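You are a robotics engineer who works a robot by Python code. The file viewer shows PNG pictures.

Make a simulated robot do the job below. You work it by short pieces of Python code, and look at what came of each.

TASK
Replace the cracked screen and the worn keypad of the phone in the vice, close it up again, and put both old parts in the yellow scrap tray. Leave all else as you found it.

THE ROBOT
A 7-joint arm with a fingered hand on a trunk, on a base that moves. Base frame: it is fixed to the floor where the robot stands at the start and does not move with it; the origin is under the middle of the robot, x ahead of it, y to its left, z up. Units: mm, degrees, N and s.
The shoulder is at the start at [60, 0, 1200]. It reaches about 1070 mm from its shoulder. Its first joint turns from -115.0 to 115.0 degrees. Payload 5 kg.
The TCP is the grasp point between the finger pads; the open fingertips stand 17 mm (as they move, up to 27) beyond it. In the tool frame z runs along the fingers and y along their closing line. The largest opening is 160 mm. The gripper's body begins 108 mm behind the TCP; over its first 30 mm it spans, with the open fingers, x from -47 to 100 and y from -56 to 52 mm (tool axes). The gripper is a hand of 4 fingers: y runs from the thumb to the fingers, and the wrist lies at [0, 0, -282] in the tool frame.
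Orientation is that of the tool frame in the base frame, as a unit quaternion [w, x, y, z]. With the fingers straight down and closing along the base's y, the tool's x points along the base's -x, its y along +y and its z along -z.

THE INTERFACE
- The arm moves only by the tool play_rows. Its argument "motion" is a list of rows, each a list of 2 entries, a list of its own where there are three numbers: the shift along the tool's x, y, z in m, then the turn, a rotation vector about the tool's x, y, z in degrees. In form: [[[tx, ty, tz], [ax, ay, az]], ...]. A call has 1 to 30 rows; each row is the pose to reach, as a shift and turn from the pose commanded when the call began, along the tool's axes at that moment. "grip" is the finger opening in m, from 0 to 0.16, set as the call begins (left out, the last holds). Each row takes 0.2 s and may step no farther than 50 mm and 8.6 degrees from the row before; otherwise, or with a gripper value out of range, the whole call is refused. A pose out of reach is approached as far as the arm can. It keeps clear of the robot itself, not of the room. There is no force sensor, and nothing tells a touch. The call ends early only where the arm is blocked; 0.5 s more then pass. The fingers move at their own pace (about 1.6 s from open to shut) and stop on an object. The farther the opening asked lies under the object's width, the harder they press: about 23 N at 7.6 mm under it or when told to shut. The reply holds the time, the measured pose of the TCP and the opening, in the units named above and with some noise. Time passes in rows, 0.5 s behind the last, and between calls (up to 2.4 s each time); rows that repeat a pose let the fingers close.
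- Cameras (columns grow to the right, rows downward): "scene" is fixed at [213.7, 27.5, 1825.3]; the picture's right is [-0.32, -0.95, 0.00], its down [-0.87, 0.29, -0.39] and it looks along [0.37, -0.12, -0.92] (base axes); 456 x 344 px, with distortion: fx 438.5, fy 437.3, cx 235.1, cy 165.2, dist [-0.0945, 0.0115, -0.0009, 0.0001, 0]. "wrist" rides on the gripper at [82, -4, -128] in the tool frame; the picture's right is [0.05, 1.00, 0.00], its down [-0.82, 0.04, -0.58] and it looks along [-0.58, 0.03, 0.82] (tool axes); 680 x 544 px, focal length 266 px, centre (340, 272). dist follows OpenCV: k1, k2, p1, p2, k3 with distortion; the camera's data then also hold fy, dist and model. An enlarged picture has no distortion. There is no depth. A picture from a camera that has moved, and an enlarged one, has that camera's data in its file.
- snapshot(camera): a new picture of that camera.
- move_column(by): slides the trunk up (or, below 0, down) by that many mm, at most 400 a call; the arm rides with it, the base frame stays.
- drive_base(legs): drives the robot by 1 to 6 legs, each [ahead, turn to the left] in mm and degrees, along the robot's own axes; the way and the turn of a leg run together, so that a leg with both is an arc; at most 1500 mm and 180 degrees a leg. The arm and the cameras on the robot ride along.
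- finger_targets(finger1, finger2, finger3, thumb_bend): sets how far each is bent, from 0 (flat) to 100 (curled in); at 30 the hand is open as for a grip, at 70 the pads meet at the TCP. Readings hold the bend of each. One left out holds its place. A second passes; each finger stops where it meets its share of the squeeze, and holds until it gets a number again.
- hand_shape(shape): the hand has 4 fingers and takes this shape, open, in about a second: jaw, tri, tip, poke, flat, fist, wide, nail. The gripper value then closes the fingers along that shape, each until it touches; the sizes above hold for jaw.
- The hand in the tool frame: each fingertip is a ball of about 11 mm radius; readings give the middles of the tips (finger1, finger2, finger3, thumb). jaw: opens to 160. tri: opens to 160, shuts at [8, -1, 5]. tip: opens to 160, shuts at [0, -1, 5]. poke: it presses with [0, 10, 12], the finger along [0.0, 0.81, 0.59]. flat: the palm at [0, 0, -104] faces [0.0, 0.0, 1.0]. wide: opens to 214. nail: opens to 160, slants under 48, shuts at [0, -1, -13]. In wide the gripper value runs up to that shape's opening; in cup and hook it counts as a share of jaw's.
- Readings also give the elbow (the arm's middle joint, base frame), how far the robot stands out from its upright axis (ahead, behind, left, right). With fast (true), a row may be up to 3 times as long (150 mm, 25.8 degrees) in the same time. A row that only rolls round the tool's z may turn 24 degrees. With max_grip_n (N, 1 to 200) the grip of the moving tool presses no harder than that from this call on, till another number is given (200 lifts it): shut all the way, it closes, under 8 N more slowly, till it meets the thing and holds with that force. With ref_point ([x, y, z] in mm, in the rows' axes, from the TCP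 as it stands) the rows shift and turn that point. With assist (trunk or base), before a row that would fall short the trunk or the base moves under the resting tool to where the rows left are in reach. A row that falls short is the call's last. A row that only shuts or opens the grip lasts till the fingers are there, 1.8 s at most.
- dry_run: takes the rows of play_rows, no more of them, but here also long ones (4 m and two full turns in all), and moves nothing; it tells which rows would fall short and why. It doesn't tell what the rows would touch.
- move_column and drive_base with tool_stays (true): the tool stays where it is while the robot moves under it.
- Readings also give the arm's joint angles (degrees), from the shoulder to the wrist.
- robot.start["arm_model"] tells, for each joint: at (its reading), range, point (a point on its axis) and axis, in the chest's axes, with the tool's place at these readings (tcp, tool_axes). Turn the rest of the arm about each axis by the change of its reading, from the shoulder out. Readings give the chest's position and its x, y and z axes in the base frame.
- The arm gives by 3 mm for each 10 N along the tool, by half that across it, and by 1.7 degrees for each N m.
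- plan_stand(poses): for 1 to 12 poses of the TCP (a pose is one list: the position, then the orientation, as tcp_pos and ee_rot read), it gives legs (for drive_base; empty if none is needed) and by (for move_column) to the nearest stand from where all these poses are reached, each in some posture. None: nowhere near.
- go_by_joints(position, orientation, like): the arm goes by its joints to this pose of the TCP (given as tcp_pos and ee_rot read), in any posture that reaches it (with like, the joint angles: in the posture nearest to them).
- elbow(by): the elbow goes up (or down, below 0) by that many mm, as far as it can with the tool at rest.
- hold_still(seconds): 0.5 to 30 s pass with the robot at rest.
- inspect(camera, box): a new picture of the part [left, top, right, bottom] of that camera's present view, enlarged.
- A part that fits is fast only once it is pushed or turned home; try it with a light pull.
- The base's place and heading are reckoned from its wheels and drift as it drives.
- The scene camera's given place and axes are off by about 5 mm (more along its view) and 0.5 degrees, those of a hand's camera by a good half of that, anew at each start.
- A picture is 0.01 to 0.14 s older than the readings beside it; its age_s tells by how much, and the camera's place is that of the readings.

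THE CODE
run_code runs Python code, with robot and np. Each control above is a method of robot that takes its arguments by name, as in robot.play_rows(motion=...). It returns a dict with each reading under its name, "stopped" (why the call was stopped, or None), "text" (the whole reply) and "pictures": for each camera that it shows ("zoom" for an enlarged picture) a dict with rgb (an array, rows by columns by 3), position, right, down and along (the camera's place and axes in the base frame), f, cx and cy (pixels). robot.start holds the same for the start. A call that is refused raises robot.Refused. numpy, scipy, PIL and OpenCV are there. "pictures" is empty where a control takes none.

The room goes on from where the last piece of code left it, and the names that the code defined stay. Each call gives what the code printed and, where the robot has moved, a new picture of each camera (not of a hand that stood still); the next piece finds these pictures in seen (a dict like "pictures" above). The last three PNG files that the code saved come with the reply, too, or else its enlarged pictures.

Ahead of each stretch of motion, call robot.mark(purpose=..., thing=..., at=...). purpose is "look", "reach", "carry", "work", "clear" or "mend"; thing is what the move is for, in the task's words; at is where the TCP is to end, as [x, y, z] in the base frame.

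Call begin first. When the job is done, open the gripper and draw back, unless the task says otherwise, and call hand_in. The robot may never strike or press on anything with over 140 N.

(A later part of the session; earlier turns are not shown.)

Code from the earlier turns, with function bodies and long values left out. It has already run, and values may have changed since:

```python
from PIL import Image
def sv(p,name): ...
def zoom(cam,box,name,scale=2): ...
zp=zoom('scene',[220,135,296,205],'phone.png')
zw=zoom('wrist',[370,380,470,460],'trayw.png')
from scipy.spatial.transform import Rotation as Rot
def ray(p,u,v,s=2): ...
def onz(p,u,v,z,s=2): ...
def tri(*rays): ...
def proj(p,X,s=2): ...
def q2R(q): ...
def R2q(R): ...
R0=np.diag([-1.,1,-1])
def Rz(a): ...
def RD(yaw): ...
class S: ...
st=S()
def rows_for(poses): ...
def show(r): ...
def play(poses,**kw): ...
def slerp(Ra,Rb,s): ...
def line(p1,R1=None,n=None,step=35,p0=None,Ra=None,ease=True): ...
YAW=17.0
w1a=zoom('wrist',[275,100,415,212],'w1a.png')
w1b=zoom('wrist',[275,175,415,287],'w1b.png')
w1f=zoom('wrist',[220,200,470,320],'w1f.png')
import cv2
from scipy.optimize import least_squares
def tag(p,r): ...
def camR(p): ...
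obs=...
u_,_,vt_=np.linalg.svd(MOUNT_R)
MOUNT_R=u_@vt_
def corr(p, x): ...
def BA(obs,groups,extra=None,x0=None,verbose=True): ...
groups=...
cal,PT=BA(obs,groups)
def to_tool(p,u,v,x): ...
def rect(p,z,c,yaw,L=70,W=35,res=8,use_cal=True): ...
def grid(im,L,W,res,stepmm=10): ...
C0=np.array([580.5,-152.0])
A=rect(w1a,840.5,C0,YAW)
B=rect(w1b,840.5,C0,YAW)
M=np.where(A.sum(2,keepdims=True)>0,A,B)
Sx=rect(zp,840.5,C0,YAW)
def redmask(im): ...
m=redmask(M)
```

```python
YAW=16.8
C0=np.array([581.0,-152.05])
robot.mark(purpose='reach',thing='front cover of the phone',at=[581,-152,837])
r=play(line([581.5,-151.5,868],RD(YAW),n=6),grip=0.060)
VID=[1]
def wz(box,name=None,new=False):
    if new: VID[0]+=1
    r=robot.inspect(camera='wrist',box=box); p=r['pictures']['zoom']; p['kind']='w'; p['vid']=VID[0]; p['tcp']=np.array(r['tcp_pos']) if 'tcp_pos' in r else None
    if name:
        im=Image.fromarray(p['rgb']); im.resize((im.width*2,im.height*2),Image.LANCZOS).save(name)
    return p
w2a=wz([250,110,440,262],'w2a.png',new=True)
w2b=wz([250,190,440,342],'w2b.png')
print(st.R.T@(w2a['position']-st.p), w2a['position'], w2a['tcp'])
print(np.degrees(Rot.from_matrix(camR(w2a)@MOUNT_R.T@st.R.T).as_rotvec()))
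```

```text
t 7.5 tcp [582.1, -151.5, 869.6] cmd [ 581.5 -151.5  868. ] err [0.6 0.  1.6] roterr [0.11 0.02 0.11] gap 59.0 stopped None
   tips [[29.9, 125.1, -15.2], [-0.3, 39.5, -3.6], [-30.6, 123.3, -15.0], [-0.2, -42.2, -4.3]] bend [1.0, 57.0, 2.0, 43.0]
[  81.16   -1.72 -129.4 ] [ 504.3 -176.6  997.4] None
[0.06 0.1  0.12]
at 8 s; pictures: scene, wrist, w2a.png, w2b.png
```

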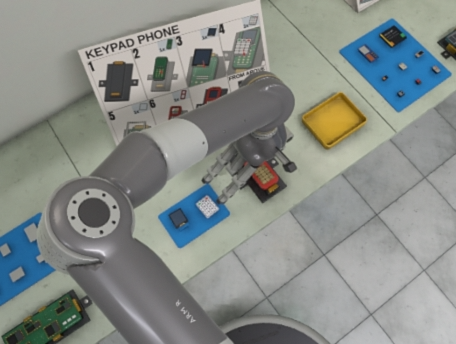

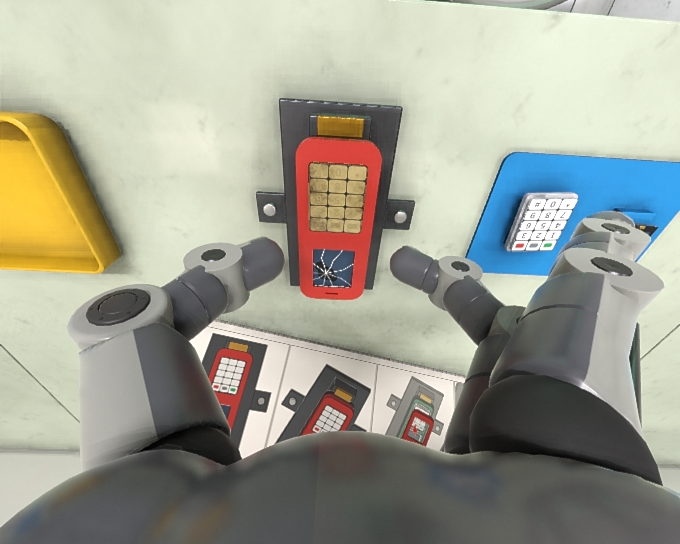

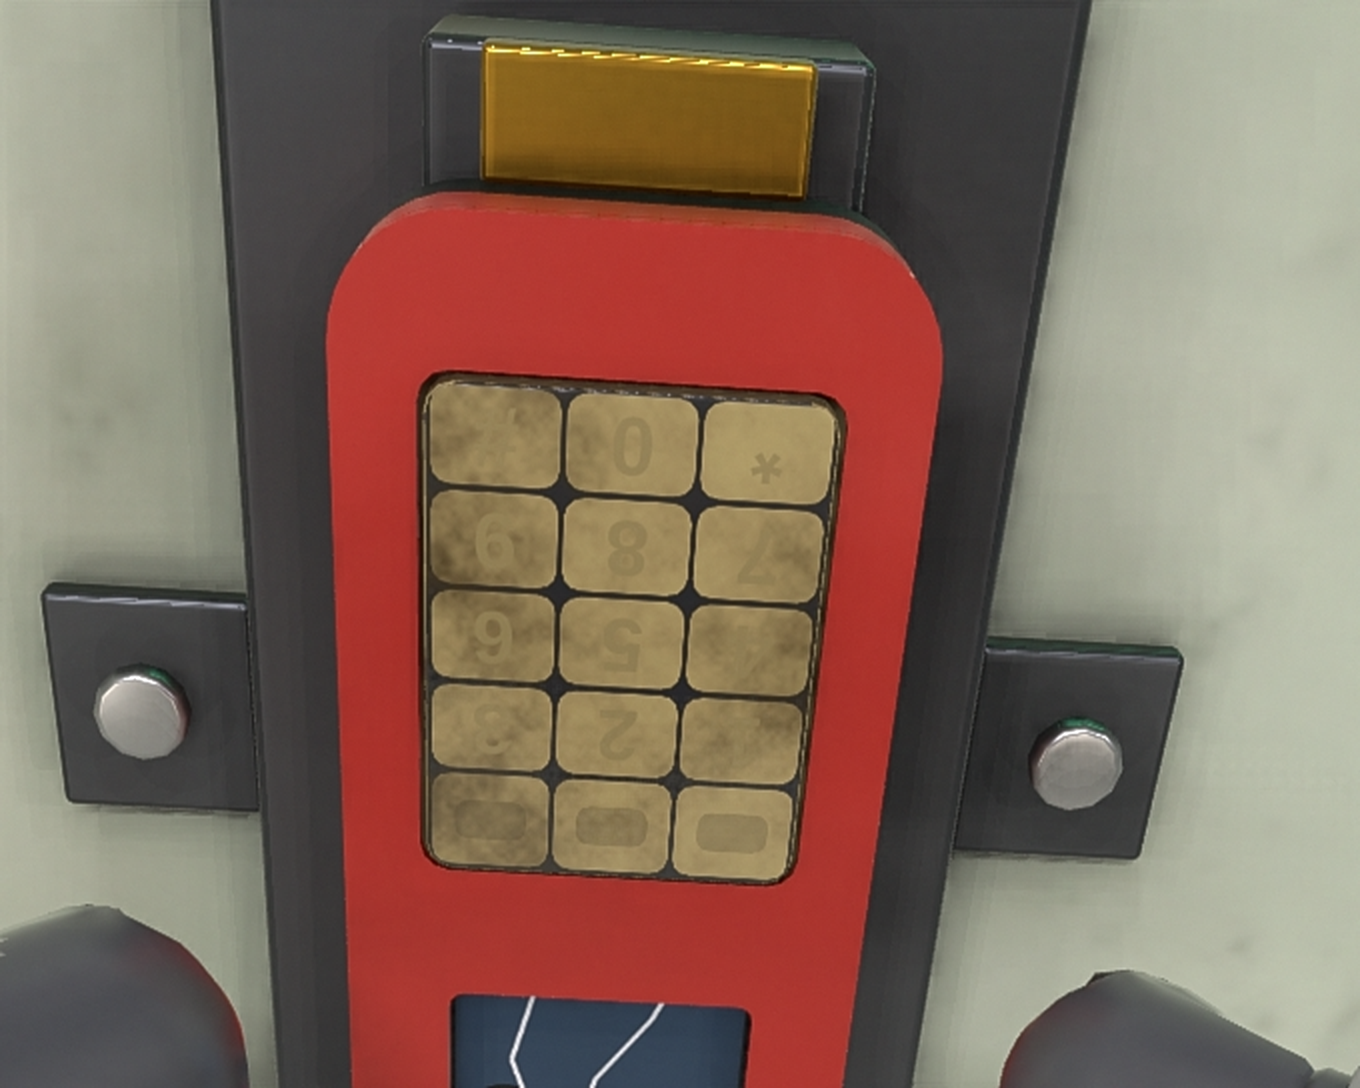

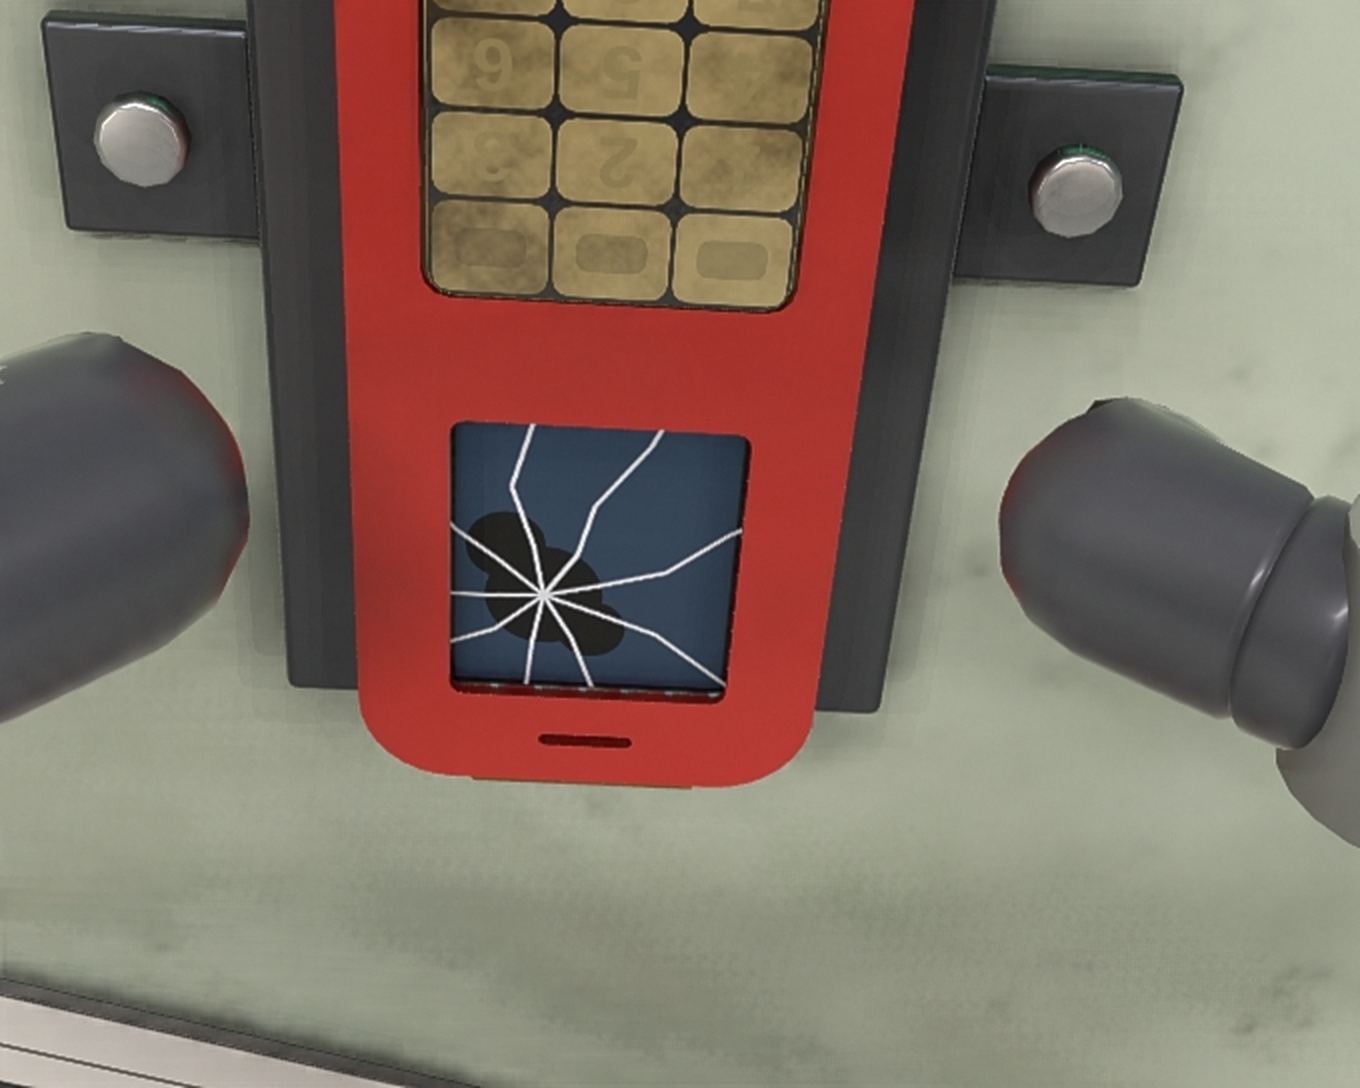

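```python
for i in range(3):
    r=robot.snapshot(camera='wrist'); p=r['pictures']['wrist']; print([k for k in r if k not in('pictures','text')],r.get('tcp_pos'),p['position'],np.round(p['along'],4)*1000,p['age_s'])
print(seen['wrist']['position'], st.last['pictures']['wrist']['position'])
add={'crack':(w2b,544,595),'slot':(w2b,585,741),'win1':(w2b,724,704),'win2':(w2b,449,692),'win3':(w2b,451,420),'win4':(w2b,751,435),
'kx1':(w2a,677,779),'kx2':(w2a,553,772),'kx3':(w2a,696,501),'kx4':(w2a,562,493),'sL':(w2a,1076,767),'sR':(w2a,140,714),'pa':(w2b,880,712),'pb':(w2b,290,685)}
for k,v in add.items(): obs[k].append(v); print(k,tri(ray(*obs[k][1]),ray(*v)))
cal,PT=BA(obs,groups,x0=cal)
```

```text
['stopped', 'taken'] None [ 504.3 -176.6  997.4] [ 542.2  196.7 -817. ] 0.108
['stopped', 'taken'] None [ 504.3 -176.6  997.4] [ 542.2  196.7 -817. ] 0.108
['stopped', 'taken'] None [ 504.3 -176.6  997.4] [ 542.2  196.7 -817. ] 0.108
Traceback (most recent call last):
  File "code17", line 4, in <module>
    print(seen['wrist']['position'], st.last['pictures']['wrist']['position'])
                                     ~~~~~~~~~~~~~~~~~~~^^^^^^^^^
KeyError: 'wrist'
at 8 s; pictures: none, as the robot has not moved
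```

```python
add={'crack':(w2b,544,595),'slot':(w2b,585,741),'win1':(w2b,724,704),'win2':(w2b,449,692),'win3':(w2b,451,420),'win4':(w2b,751,435),
'kx1':(w2a,677,779),'kx2':(w2a,553,772),'kx3':(w2a,696,501),'kx4':(w2a,562,493),'sL':(w2a,1076,767),'sR':(w2a,140,714),'pa':(w2b,880,712),'pb':(w2b,290,685)}
for k,v in add.items(): obs[k].append(v); print(k,tri(ray(*obs[k][1]),ray(*v)))
cal,PT=BA(obs,groups,x0=cal)
print(st.last['text'])
```

```text
crack (array([ 617.2 , -146.7 ,  834.15]), [0.15, 0.15])
slot (array([ 632.18, -136.99,  837.15]), [0.1, 0.1])
win1 (array([ 623.18, -124.19,  835.82]), [0.08, 0.08])
win2 (array([ 630.25, -152.86,  837.74]), [0.22, 0.22])
win3 (array([ 599.  , -162.08,  836.18]), [0.2, 0.2])
win4 (array([ 591.78, -133.43,  833.92]), [0.11, 0.11])
kx1 (array([ 571.45, -148.88,  833.94]), [0.1, 0.1])
kx2 (array([ 573.31, -159.98,  837.28]), [0.3, 0.3])
kx3 (array([ 548.5 , -155.5 ,  829.74]), [0.25, 0.25])
kx4 (array([ 550.42, -166.96,  834.93]), [0.27, 0.27])
sL (array([571.29, -99.78, 793.4 ]), [0.1, 0.1])
sR (array([ 596.48, -200.09,  804.04]), [0.37, 0.37])
pa (array([642.64, -93.32, 801.6 ]), [0.03, 0.03])
pb (array([ 663.45, -167.41,  803.16]), [0.27, 0.27])
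rms 0.5092823421403986 cal [-1.9   0.69 -2.68 -0.22 -0.02  0.08 -0.67 -0.27 -0.18  0.26  0.08 -0.17] sd [3.1  3.17 4.58 0.18 0.18 0.14 1.94 1.9  2.85 0.15 0.14 0.14]
dv [-0.    0.   -0.   -0.08 -0.11 -0.05  0.08  0.1   0.06]
mc1 [ 624.86 -575.12  801.8 ] [2.91 2.78 3.29]
mc2 [ 687.67 -782.28  801.83] [3.36 3.17 3.29]
red [ 692.47 -668.44  813.61] [3.14 3.01 3.36]
grey [ 670.47 -600.48  813.05] [3.06 2.92 3.35]
scr [ 753.56 -800.61  805.11] [3.45 3.3  3.5 ]
pa [637.82 -96.22 806.36] [2.63 2.24 3.15]
pb [ 659.49 -168.2   806.35] [2.75 2.18 3.15]
pc [ 523.28 -209.15  806.37] [2.39 2.05 3.16]
pd [ 501.8  -137.52  806.38] [2.31 2.08 3.15]
sL [ 566.77 -104.5   803.61] [2.42 2.17 3.22]
sR [ 595.61 -201.    803.61] [2.56 2.12 3.23]
crack [ 614.42 -147.99  836.52] [2.57 2.12 3.13]
slot [ 629.09 -138.39  839.6 ] [2.56 2.14 2.98]
win1 [ 619.28 -126.33  839.63] [2.52 2.15 2.98]
win2 [ 627.4  -154.    839.65] [2.57 2.13 2.98]
win3 [ 596.09 -163.22  839.6 ] [2.47 2.09 2.98]
win4 [ 587.87 -135.83  839.62] [2.43 2.11 2.98]
kx1 [ 567.91 -150.92  840.54] [2.42 2.08 3.08]
kx2 [ 570.98 -161.38  840.58] [2.44 2.07 3.08]
kx3 [ 544.75 -157.88  840.53] [2.36 2.05 3.08]
kx4 [ 547.87 -168.41  840.55] [2.38 2.05 3.08]
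green [544.3    9.56 815.78] [2.33 2.36 3.14]
redk [551.99 -10.81 815.79] [2.35 2.31 3.14]
star [514.1   -1.92 815.77] [2.27 2.31 3.14]
hash [521.02 -22.63 815.8 ] [2.29 2.26 3.14]
nb [550.29  56.37 813.06] [2.35 2.51 3.21]
na [542.51  88.79 813.  ] [2.33 2.61 3.21]
nd [503.88  79.27 813.06] [2.24 2.55 3.21]
ntab [509.41  63.94 812.84] [2.25 2.52 3.22]
t: 7.5
tcp_pos: [582.1, -151.5, 869.6]
ee_rot: [0.0, -0.147, 0.989, 0.001]
finger_gap: 59.0
shape: nail
bend: [1.0, 57.0, 2.0, 43.0]
fingertips: [[29.9, 125.1, -15.2], [-0.3, 39.5, -3.6], [-30.6, 123.3, -15.0], [-0.2, -42.2, -4.3]]
joint angles: [-31.0, 71.2, -67.5, 103.3, 53.9, 76.4, 166.3]
elbow: [396.0, 157.5, 1307.9]
joints allow a turn about the tool's z of: [20.0, -360.0]
trunk travel left (down, up): [-809.0, 181.0]
robot x, y, heading: [-0.8, -1.3, -0.0]
stands out: [644.0, 302.0, 345.0, 345.0]
chest position: [-0.6, -0.1, 1199.1]
chest axes: [[1.0, 0.0, -0.0002], [0.0, 1.0, 0.0], [0.0002, 0.0, 1.0]]
at 8 s; pictures: none, as the robot has not moved
```

```python
MOUNT_P=np.array([82.2,-3.4,-127.6])
def toolcam(p,dp=np.zeros(3),dr=np.zeros(3)):
    q=dict(p); C=MOUNT_R@Rot.from_rotvec(np.radians(dr)).as_matrix()
    q['position']=MOUNT_P+MOUNT_R@dp; q['right'],q['down'],q['along']=C.T; return q
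def circ(q,X,rad,s=2):
    d=np.array(X)-q['position']; D=np.linalg.norm(d); d=d/D
    e1=np.cross(d,[0,1,0]);e1/=np.linalg.norm(e1);e2=np.cross(d,e1)
    k=np.sqrt(1-(rad/D)**2); c=q['position']+d*D*k*k
    return np.array([proj(q,c+rad*k*(e1*np.cos(a)+e2*np.sin(a)),s) for a in np.linspace(0,2*np.pi,120)])
def drawtips(p,tips,s=2,q=None,rads=(11,11,11,12.2)):
    q=toolcam(p) if q is None else q
    im=cv2.resize(p['rgb'],None,fx=s,fy=s,interpolation=cv2.INTER_CUBIC)
    for t,rad in zip(tips,rads):
        cv2.polylines(im,[(circ(q,t,rad,s)*16).astype(np.int32)],True,(0,255,0),1,cv2.LINE_AA,4)
    return im
p0=robot.start['pictures']['wrist']
im=drawtips(p0,[[30,90.5,6.8],[0,90.7,7],[-30,90.5,6.8],[0,-92.4,3.7]],s=6)
Image.fromarray(np.hstack([im[1100:1900,800:1400],im[1100:1900,2650:3350]])).save('tips0.png')
Image.fromarray(drawtips(w2b,st.last['fingertips'])).save('tips2.png')
```

```text
at 8 s; pictures: tips0.png, tips2.png
```

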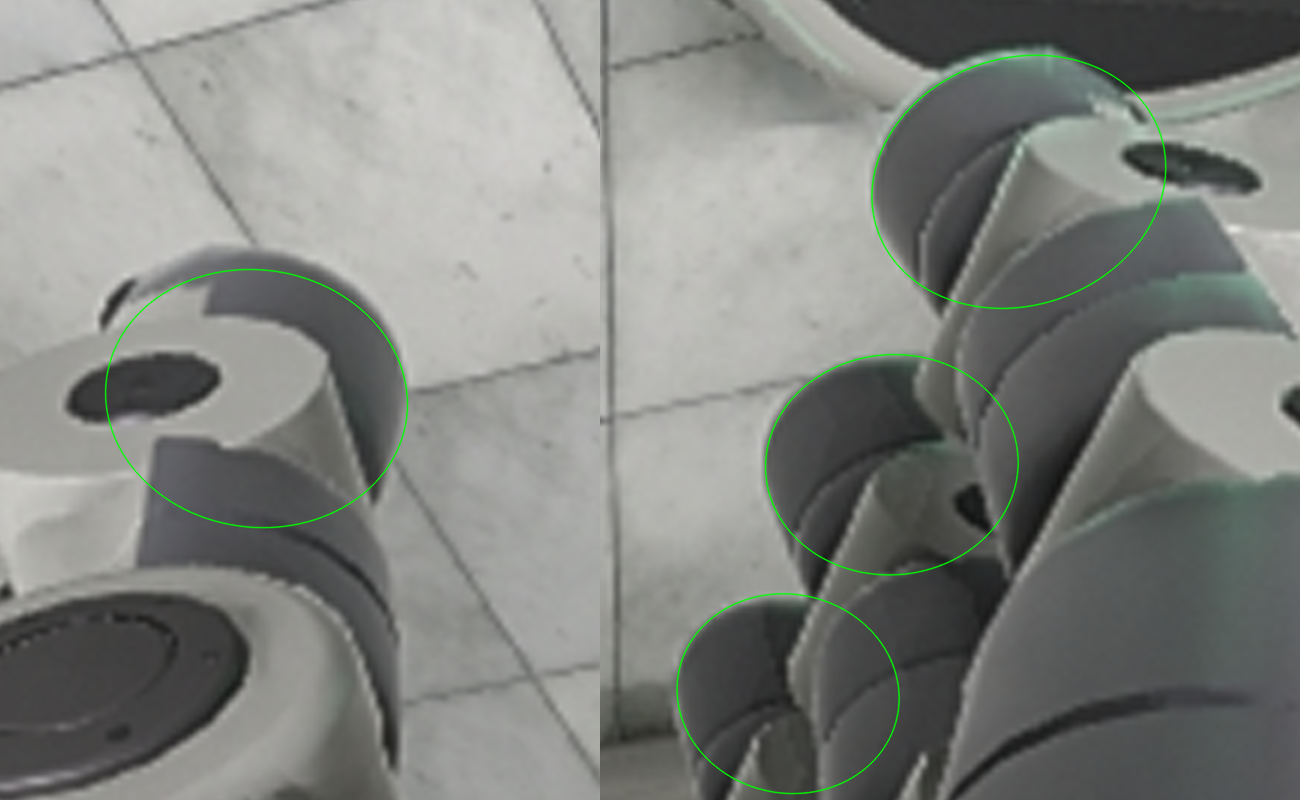

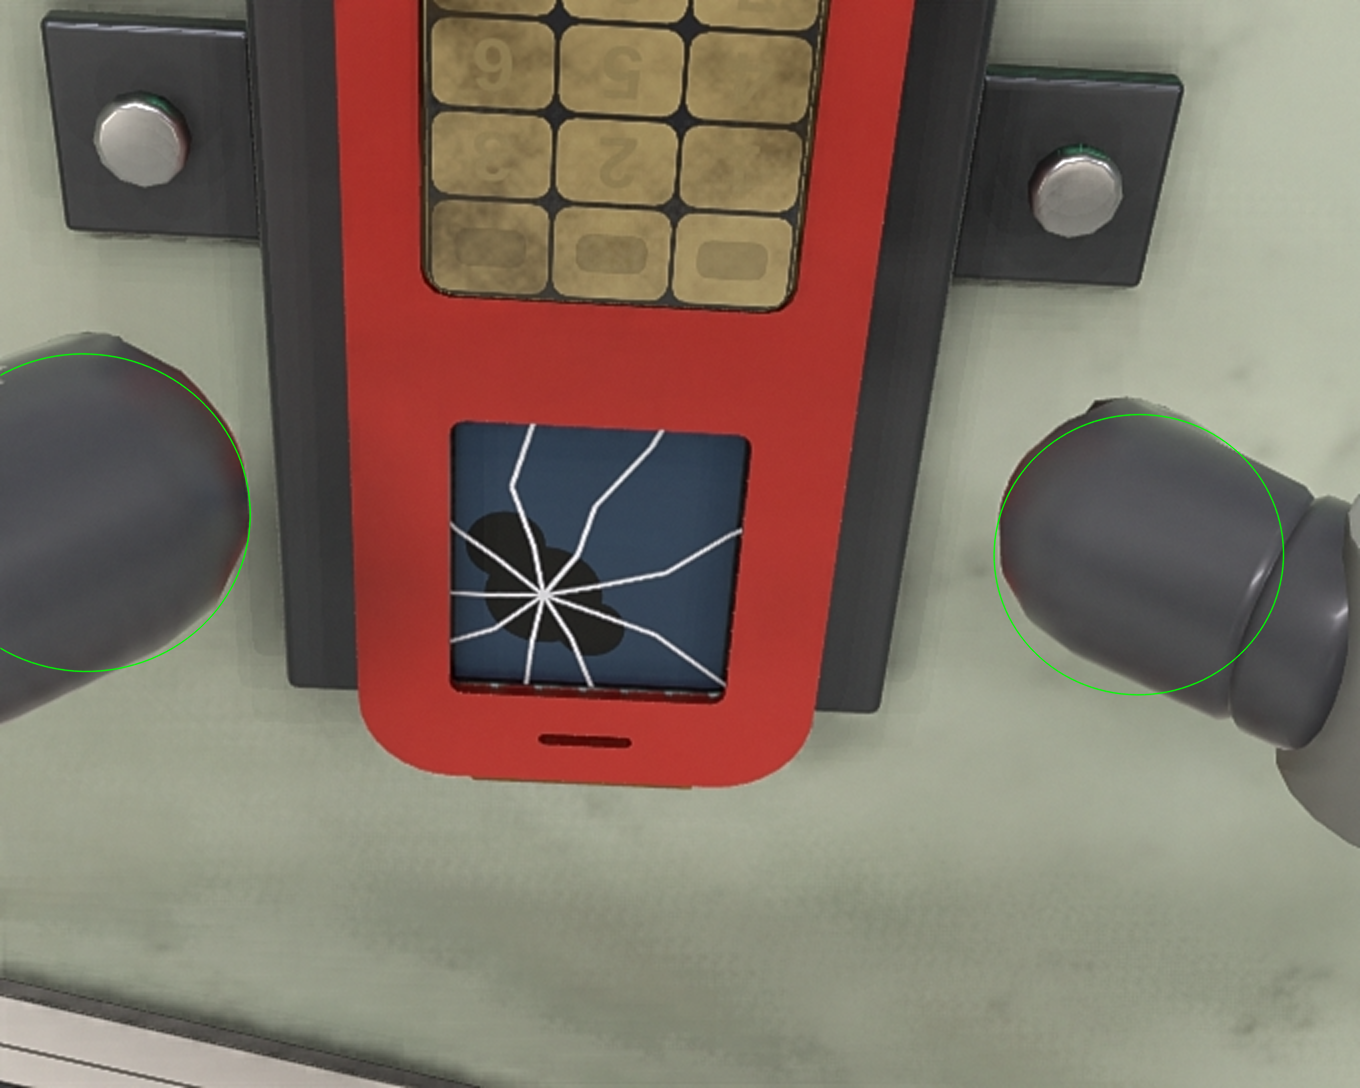

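```python
def big(x0=170,y0=68,nx=2,ny=2,sc=4,name=None):
    w,h=680//sc,544//sc; rowsI=[]
    for j in range(ny):
        rr=[]
        for i in range(nx):
            p=robot.inspect(camera='wrist',box=[x0+i*w,y0+j*h,x0+(i+1)*w,y0+(j+1)*h])['pictures']['zoom']
            if i==0 and j==0: q=dict(p)
            rr.append(p['rgb'])
        rowsI.append(np.hstack(rr))
    q['rgb']=np.vstack(rowsI); q['kind']='w'; q['cmd']=(st.p.copy(),st.R.copy()); q['tips']=st.last['fingertips']; q['meas']=np.array(st.last['tcp_pos'])
    if name: Image.fromarray(q['rgb']).save(name)
    return q
V2=big(name='V2.png'); print(V2['f'],V2['cx'],V2['cy'])
DP=np.array([0,0.8,0.])
CAM_P=MOUNT_P+MOUNT_R@DP; CAM_R=MOUNT_R.copy()
def setcam(p,tp,tR):
    q=dict(p); q['position']=tp+tR@CAM_P; C=tR@CAM_R; q['right'],q['down'],q['along']=C.T; q['tp']=tp; q['tR']=tR; return q
def rep_tool(p):
    C=camR(p); u,_,vt=np.linalg.svd(C); tR=u@vt@MOUNT_R.T; return np.array(p['position'])-tR@MOUNT_P,tR
CMD={0:(np.array([70.3,-607.4,1003.2]),R0),1:(np.array([575,-159,935.]),RD(17)),2:(np.array([581.5,-151.5,868]),RD(16.8))}
REP={0:rep_tool(zw),1:rep_tool(w1a),2:rep_tool(w2a)}
def BA2(obs,groups,verbose=True):
    keys=list(obs); X0=np.array([PT[k] if k in PT else tri(*[ray(*x) for x in obs[k]])[0] for k in keys]); vids=sorted(CMD); n=len(keys)
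    def unpack(v):
        x=np.r_[v[:6],np.zeros(6)]; X=v[9:9+3*n].reshape(-1,3); dv=v[9+3*n:].reshape(-1,6)
        T={vi:(CMD[vi][0]+d[:3],Rot.from_rotvec(np.radians(d[3:])).as_matrix()@CMD[vi][1]) for vi,d in zip(vids,dv)}
        return x,X,dv,T
    def res(v):
        x,X,dv,T=unpack(v); out=[]; cache={}
        dR=Rot.from_rotvec(np.radians(v[6:9])).as_matrix()
        for k,P in zip(keys,X):
            for p,u,w in obs[k]:
                if id(p) not in cache: cache[id(p)]=corr(p,x) if p['kind']=='s' else setcam(p,T[p['vid']][0],T[p['vid']][1]@dR)
                out+=list((proj(cache[id(p)],P)-[u,w])/(1.5 if p['kind']=='s' else 2.0))
        out+=list(x[:6]/np.array([4,4,7,.4,.4,.4])); out+=list(v[6:9]/0.25)
        for vi,d in zip(vids,dv):
            out+=list(d/np.array([1,1,1,.12,.12,.12]))
            out+=list((T[vi][0]-REP[vi][0])/0.8); out+=list(np.degrees(Rot.from_matrix(T[vi][1]@REP[vi][1].T).as_rotvec())/0.15)
        for g in groups:
            z=np.array([X[keys.index(k),2] for k in g]); out+=list((z-z.mean())/0.1)
        return np.array(out)
    s=least_squares(res,np.r_[np.zeros(9),X0.ravel(),np.zeros(6*len(vids))],loss='soft_l1',f_scale=2)
    x,X,dv,T=unpack(s.x); sd=np.sqrt(np.diag(np.linalg.inv(s.jac.T@s.jac)))
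    if verbose:
        print('rms',np.sqrt(np.mean(s.fun**2)),'scene',x[:6],'mount rot',s.x[6:9],sd[6:9]); print('dv',dv)
        for i,k in enumerate(keys): print(k,X[i],sd[9+3*i:12+3*i])
    return x,dict(zip(keys,X)),T,s.x[6:9]
cal,PT,TV,mrot=BA2(obs,groups)
```

```text
1065.2 680.0 816.0
rms 0.5483146977826797 scene [-1.75  0.52 -2.43 -0.14 -0.08  0.04] mount rot [-0.1   0.1  -0.23] [0.17 0.17 0.16]
dv [[-0.18 -0.43 -0.16  0.01  0.02  0.01]
 [-1.63 -0.24 -1.54  0.03  0.02 -0.06]
 [ 0.65  1.91  1.68  0.05  0.02  0.1 ]]
mc1 [ 626.3  -573.17  804.29] [1.58 1.82 2.5 ]
mc2 [ 689.15 -779.96  804.3 ] [2.17 2.35 2.5 ]
red [ 693.86 -666.36  816.22] [1.91 2.12 2.6 ]
grey [ 671.87 -598.65  815.86] [1.81 1.99 2.57]
scr [ 755.07 -798.35  807.52] [2.37 2.57 2.84]
pa [639.41 -95.57 807.72] [1.18 0.86 1.58]
pb [ 661.07 -167.49  807.71] [1.3  0.69 1.58]
pc [ 524.99 -208.5   807.72] [0.63 0.61 1.58]
pd [ 503.44 -137.05  807.72] [0.58 0.69 1.58]
sL [ 568.39 -103.94  804.95] [0.82 0.82 1.73]
sR [ 597.19 -200.22  804.95] [0.96 0.64 1.73]
crack [ 615.96 -147.37  837.75] [1.08 0.64 1.59]
slot [ 630.63 -137.77  840.79] [1.06 0.67 1.34]
win1 [ 620.85 -125.69  840.81] [1.01 0.7  1.34]
win2 [ 629.02 -153.35  840.81] [1.05 0.63 1.34]
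win3 [ 597.63 -162.62  840.79] [0.86 0.58 1.34]
win4 [ 589.42 -135.25  840.8 ] [0.82 0.64 1.34]
kx1 [ 569.51 -150.35  841.64] [0.78 0.61 1.54]
kx2 [ 572.58 -160.75  841.66] [0.8  0.58 1.54]
kx3 [ 546.41 -157.34  841.64] [0.65 0.58 1.54]
kx4 [ 549.53 -167.81  841.65] [0.67 0.55 1.54]
green [545.76  10.02 817.09] [0.83 1.3  1.49]
redk [553.46 -10.32 817.1 ] [0.83 1.19 1.49]
star [515.59  -1.52 817.09] [0.73 1.24 1.49]
hash [522.52 -22.19 817.11] [0.71 1.13 1.49]
nb [551.68  56.79 814.53] [0.95 1.55 1.66]
na [543.87  89.14 814.5 ] [0.99 1.74 1.66]
nd [505.26  79.59 814.52] [0.86 1.68 1.66]
ntab [510.83  64.29 814.25] [0.84 1.61 1.67]
at 8 s; pictures: V2.png
```

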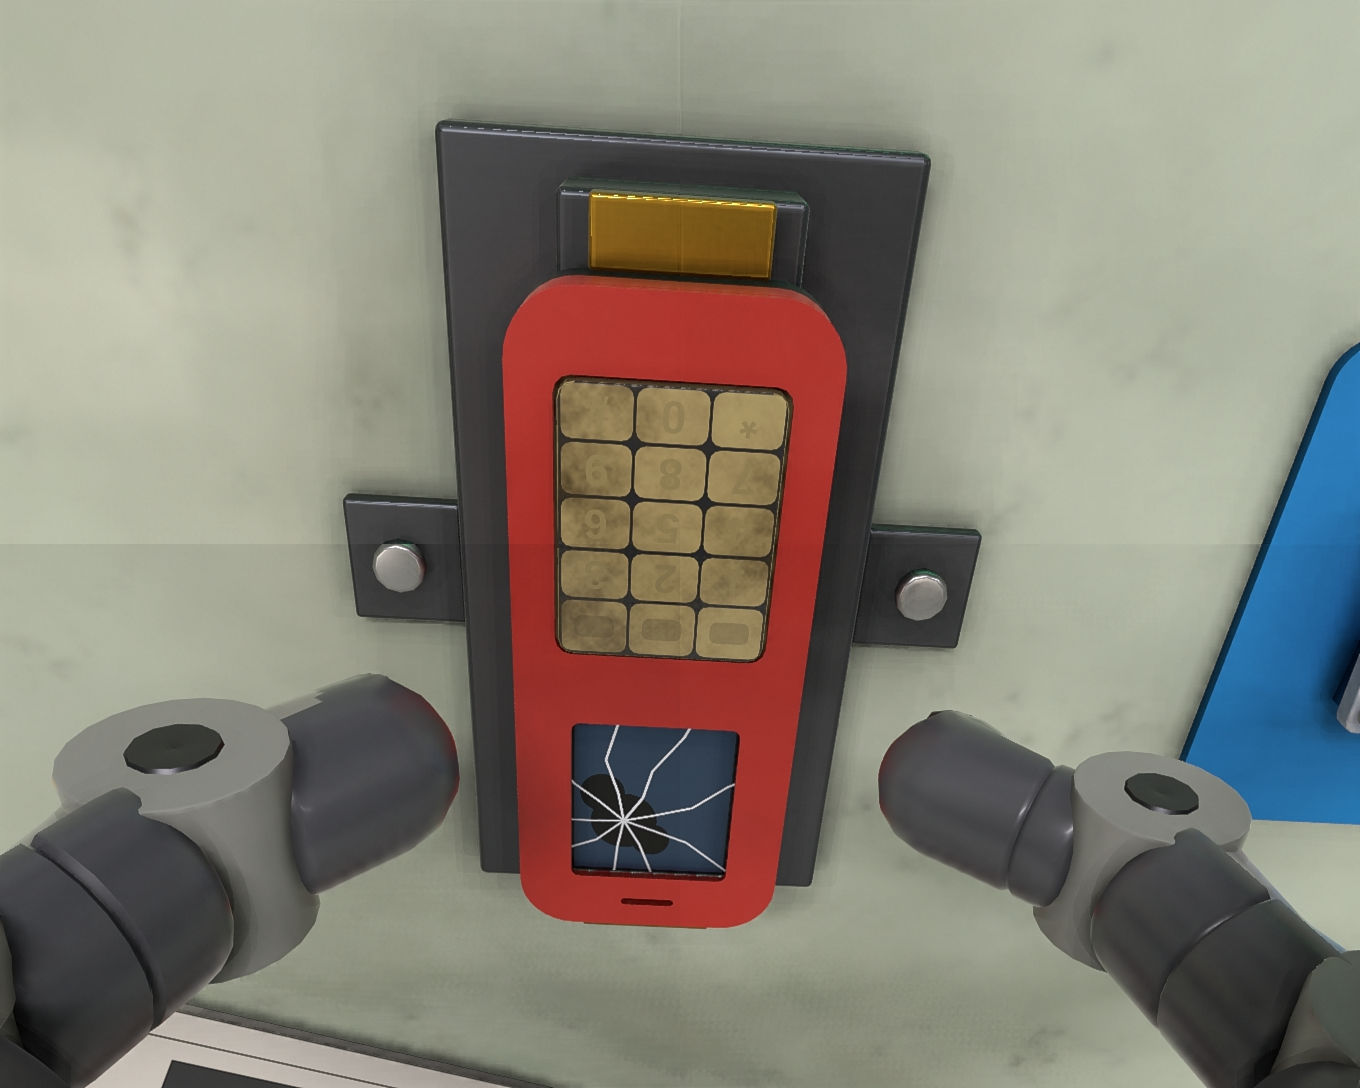

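```python
dR=Rot.from_rotvec(np.radians(mrot)).as_matrix(); CAM_P=dR@CAM_P; CAM_R=dR@CAM_R
V2c=setcam(V2,*TV[2])
def rect(q,z,c,yaw,L=70,W=35,res=8):
    U=L-(np.arange(int(2*L*res))+0.5)/res; V=W-(np.arange(int(2*W*res))+0.5)/res
    UU,VV=np.meshgrid(U,V,indexing='ij'); R=Rz(yaw)
    X=np.array([c[0],c[1],z])+UU[...,None]*R[:,0]+VV[...,None]*R[:,1]
    uv=proj(q,X,1)-0.5
    return cv2.remap(q['rgb'],uv[...,0].astype(np.float32),uv[...,1].astype(np.float32),cv2.INTER_CUBIC)
C0=np.array([582.5,-151.5])
M=rect(V2c,840.8,C0,YAW); m=redmask(M); mids=[]
for u in (45,30,15,0,-15,-30,-42):
    row=np.where(m[int((70-u)*8)])[0]; l,r_=35-row[0]/8,35-(row[-1]+1)/8; mids.append((u,(l+r_)/2)); print(u,l,r_,'mid',(l+r_)/2,'w',l-r_)
for v in (10,0,-10):
    col=np.where(m[:,int((35-v)*8)])[0]; print(v,70-col[0]/8,70-(col[-1]+1)/8)
k=np.polyfit(*np.array(mids).T,1); print('dyaw',np.degrees(k[0]),'v0',k[1])
M2=rect(V2c,807.7,C0,YAW,L=80,W=65,res=7)
Image.fromarray(np.hstack([grid(M,70,35,8),grid(M2,80,65,7)])).save('rect.png')
```

```text
45 23.25 -24.75 mid -0.75 w 48.0
30 23.375 -24.75 mid -0.6875 w 48.125
15 23.375 -24.75 mid -0.6875 w 48.125
0 23.375 -24.75 mid -0.6875 w 48.125
-15 23.375 -24.75 mid -0.6875 w 48.125
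-30 23.375 -24.75 mid -0.6875 w 48.125
-42 23.5 -24.75 mid -0.625 w 48.25
10 55.875 -57.375
0 55.875 -57.375
-10 55.875 -57.5
dyaw -0.05159995759314521 v0 -0.6871140332197615
at 8 s; pictures: rect.png
```

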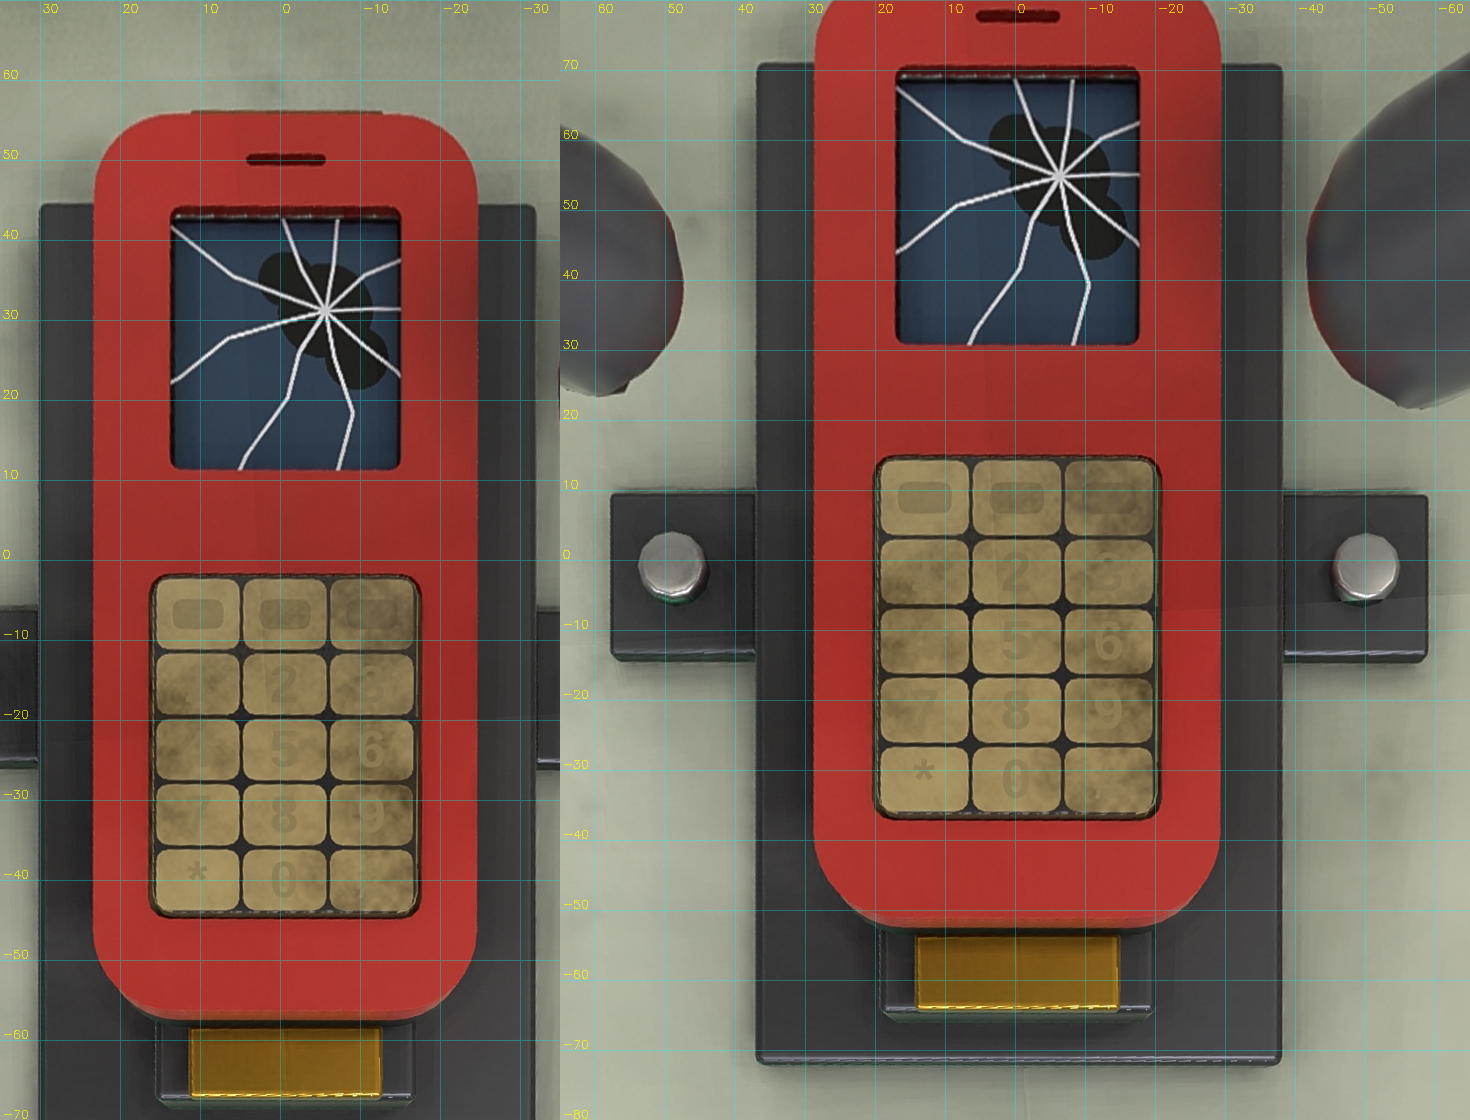

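```python
PC=np.array([582.5,-152.2]); YAW=16.75
def P(u,v,z): return np.r_[PC,0]+Rz(YAW)@np.array([u,v,0.])+[0,0,z]
def toP(X): return Rz(-YAW)@(np.array(X,float)-np.r_[PC,0])
FE=[(V2c,P(*a),h) for a,h in [((-71,37.5,807.7),6),((-71,-37.5,807.7),6),((71,37.5,807.7),4),((71,-37.5,807.7),4),((11,59,803.7),5),((11,-59,803.7),5),((-11,59,803.7),5),((-11,-59,803.7),5),((0,50.2,805),6),((0,-50.2,805),6),((-66,13,830),3),((-66,-13,830),3)]]
def gray(im): return cv2.GaussianBlur(cv2.cvtColor(im,cv2.COLOR_RGB2GRAY).astype(np.float32),(0,0),1.0)
def match(ref,q,X,h,sr=4,res=8,yaw=None):
    yaw=YAW if yaw is None else yaw
    a=gray(rect(ref,X[2],X,yaw,h,h,res)); b=gray(rect(q,X[2],X,yaw,h+sr,h+sr,res))
    c=cv2.matchTemplate(b,a,cv2.TM_CCOEFF_NORMED); _,mx,_,(j,i)=cv2.minMaxLoc(c)
    if i in(0,c.shape[0]-1) or j in(0,c.shape[1]-1): return None,0
    di=(c[i-1,j]-c[i+1,j])/(2*(c[i-1,j]-2*c[i,j]+c[i+1,j])); dj=(c[i,j-1]-c[i,j+1])/(2*(c[i,j-1]-2*c[i,j]+c[i,j+1]))
    du=-(i+di-sr*res)/res; dv=-(j+dj-sr*res)/res
    return proj(q,X+Rz(yaw)@[du,dv,0],1),mx
def locate(V,fe=None,verbose=True,thr=0.9):
    fe=FE if fe is None else fe
    rp,rR=rep_tool(V); cR=V['cmd'][1]; R_pr=slerp(rR,cR,0.5); tp,tR=rp.copy(),R_pr
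    for it in range(3):
        q=setcam(V,tp,tR); ms=[]
        for n,(ref,X,h) in enumerate(fe):
            uv0=proj(q,X,1)
            if not(25<uv0[0]<V['rgb'].shape[1]-25 and 25<uv0[1]<V['rgb'].shape[0]-25): continue
            uv,sc=match(ref,q,X,h,sr=4 if it==0 else 1.5)
            if sc>thr: ms.append((n,X,uv,sc))
        def res(x):
            qq=setcam(V,rp+x[:3],Rot.from_rotvec(np.radians(x[3:])).as_matrix()@R_pr)
            return np.r_[np.concatenate([(proj(qq,X,1)-uv)/0.5 for _,X,uv,_ in ms]),x[:3]/1.5,x[3:]/0.12]
        s=least_squares(res,np.zeros(6),loss='cauchy',f_scale=2)
        tp=rp+s.x[:3]; tR=Rot.from_rotvec(np.radians(s.x[3:])).as_matrix()@R_pr
    q=setcam(V,tp,tR)
    if verbose:
        e=s.fun[:2*len(ms)].reshape(-1,2)*0.5
        print('located: phone uvz',toP(tp),'true-cmd',Rz(-YAW)@(tp-V['cmd'][0]),'true-rep',Rz(-YAW)@(tp-rp),'rot-cmd',Rz(-YAW)@np.degrees(Rot.from_matrix(tR@cR.T).as_rotvec()),'n',len(ms),'px',np.round(np.linalg.norm(e,axis=1),1))
    return q
q=locate(V2)
r=play(line(P(0,1.0,835.0),RD(YAW),n=4))
V3=big(name='V3.png'); V3c=locate(V3)
print('balls',[toP(V3c['tp']+V3c['tR']@np.array(r['fingertips'][i])) for i in (1,3)])
```

```text
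located: phone uvz [  0.42   2.6  869.69] true-cmd [1.18 1.65 1.69] true-rep [ 0.32 -0.41 -0.01] rot-cmd [0.05 0.01 0.1 ] n 12 px [0. 0. 0. 0. 0. 0. 0. 0. 0. 0. 0. 0.]
t 8.6 tcp [582.6, -150.8, 836.4] cmd [ 582.21 -151.24  835.  ] err [0.39 0.44 1.4 ] roterr [0.11 0.02 0.16] gap 59.0 stopped None
   tips [[29.9, 125.1, -15.2], [-0.3, 39.5, -3.6], [-30.6, 123.3, -15.0], [-0.2, -42.2, -4.3]] bend [1.0, 57.0, 2.0, 43.0]
located: phone uvz [ -0.39   2.17 835.66] true-cmd [-0.39  1.17  0.66] true-rep [-1.61  1.2   0.52] rot-cmd [0.09 0.06 0.15] n 10 px [0.3 0.3 0.2 0.4 0.4 0.4 1.  1.  0.2 0.2]
balls [array([ -0.2 ,  41.66, 839.33]), array([ -0.08, -40.04, 839.9 ])]
at 9 s; pictures: scene, wrist, V3.png
```

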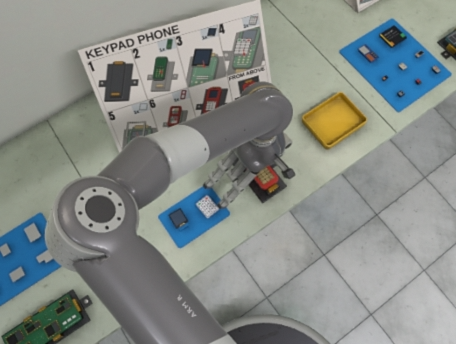

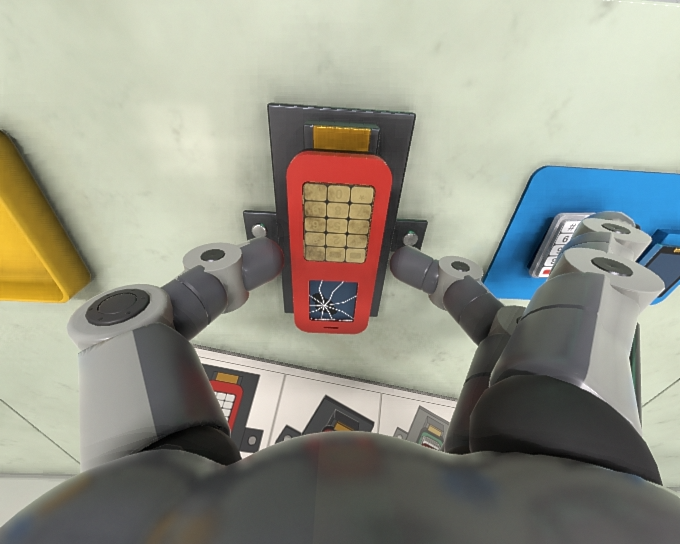

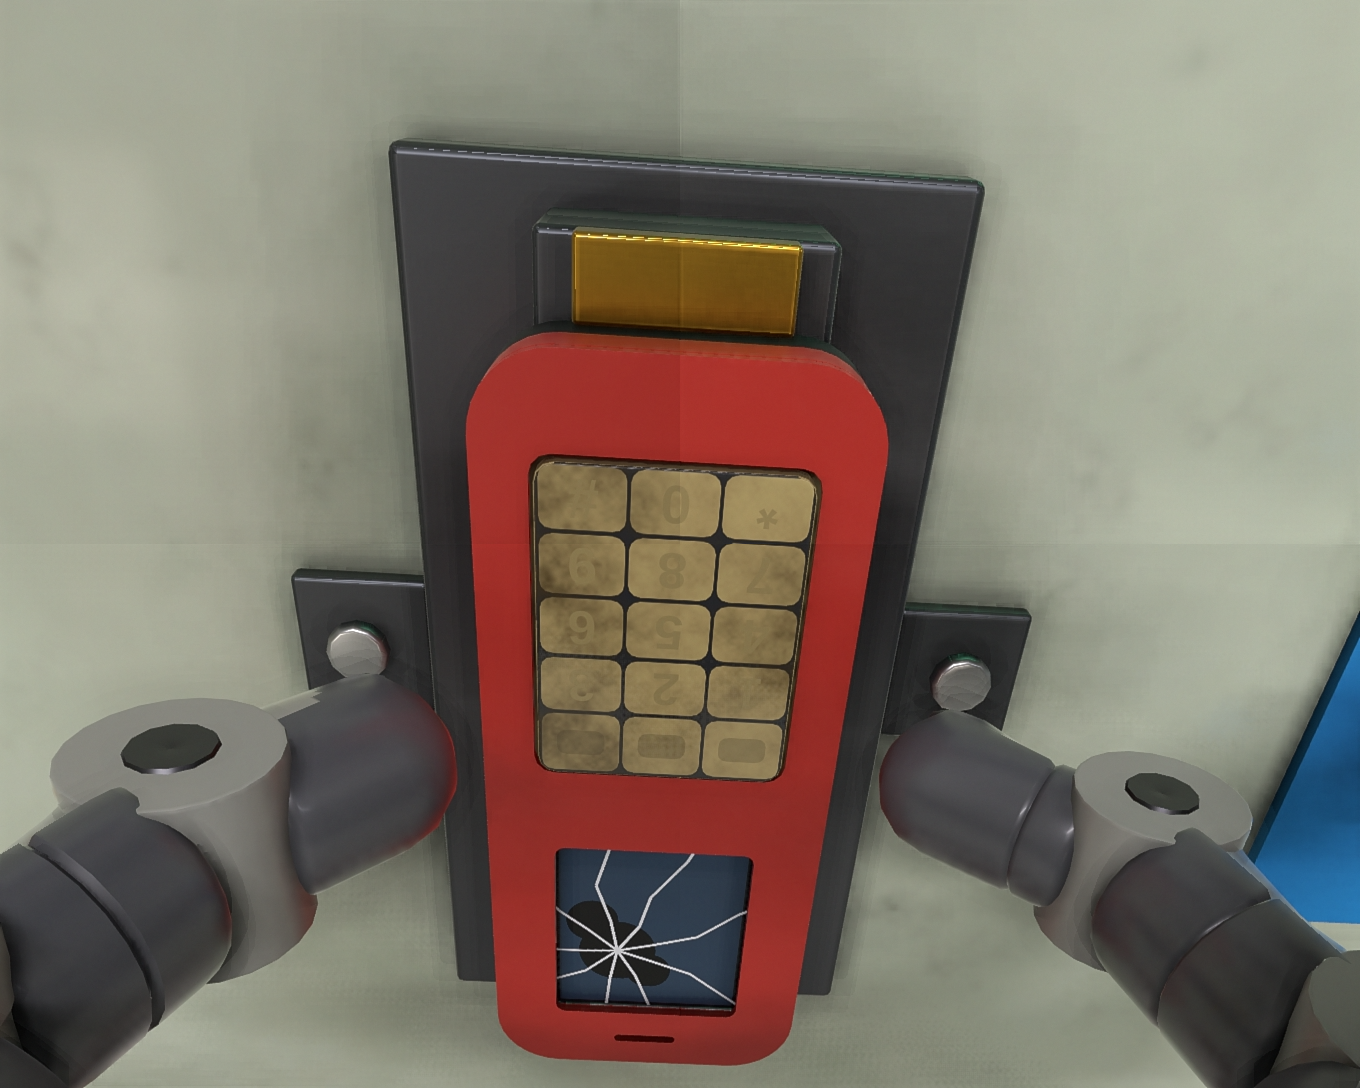

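```python
def balls(Vc):
    b=[toP(Vc['tp']+Vc['tR']@np.array(Vc['tips'][i])) for i in (1,3)]
    print('balls f',b[0],'t',b[1],'inner',round(b[0][1]-11,2),round(b[1][1]+12.2,2),'mid',round((b[0][1]-11+b[1][1]+12.2)/2,2)); return b
r=play(line(P(0.3,-0.3,830.0),RD(YAW),n=3),grip=0.052)
V4=big(name='V4.png'); V4c=locate(V4); balls(V4c);
```

```text
t 9.7 tcp [582.4, -150.8, 829.8] cmd [ 582.87 -152.4   830.  ] err [-0.47  1.6  -0.2 ] roterr [ 0.13 -0.1   0.16] gap 52.0 stopped None
   tips [[29.8, 114.7, -6.7], [-0.4, 32.0, -8.6], [-30.6, 117.9, -8.7], [0.8, -35.2, -10.2]] bend [8.0, 63.0, 7.0, 50.0]
located: phone uvz [ -0.46   1.31 830.13] true-cmd [-0.76  1.61  0.13] true-rep [-0.13  2.52 -0.36] rot-cmd [ 0.06 -0.03  0.12] n 11 px [0.4 0.3 0.5 0.3 4.5 0.4 0.5 1.4 1.1 0.3 0.3]
balls f [ -0.13  33.3  838.76] t [ -1.19 -33.9  840.29] inner 22.3 -21.7 mid 0.3
at 10 s; pictures: scene, wrist, V4.png
```

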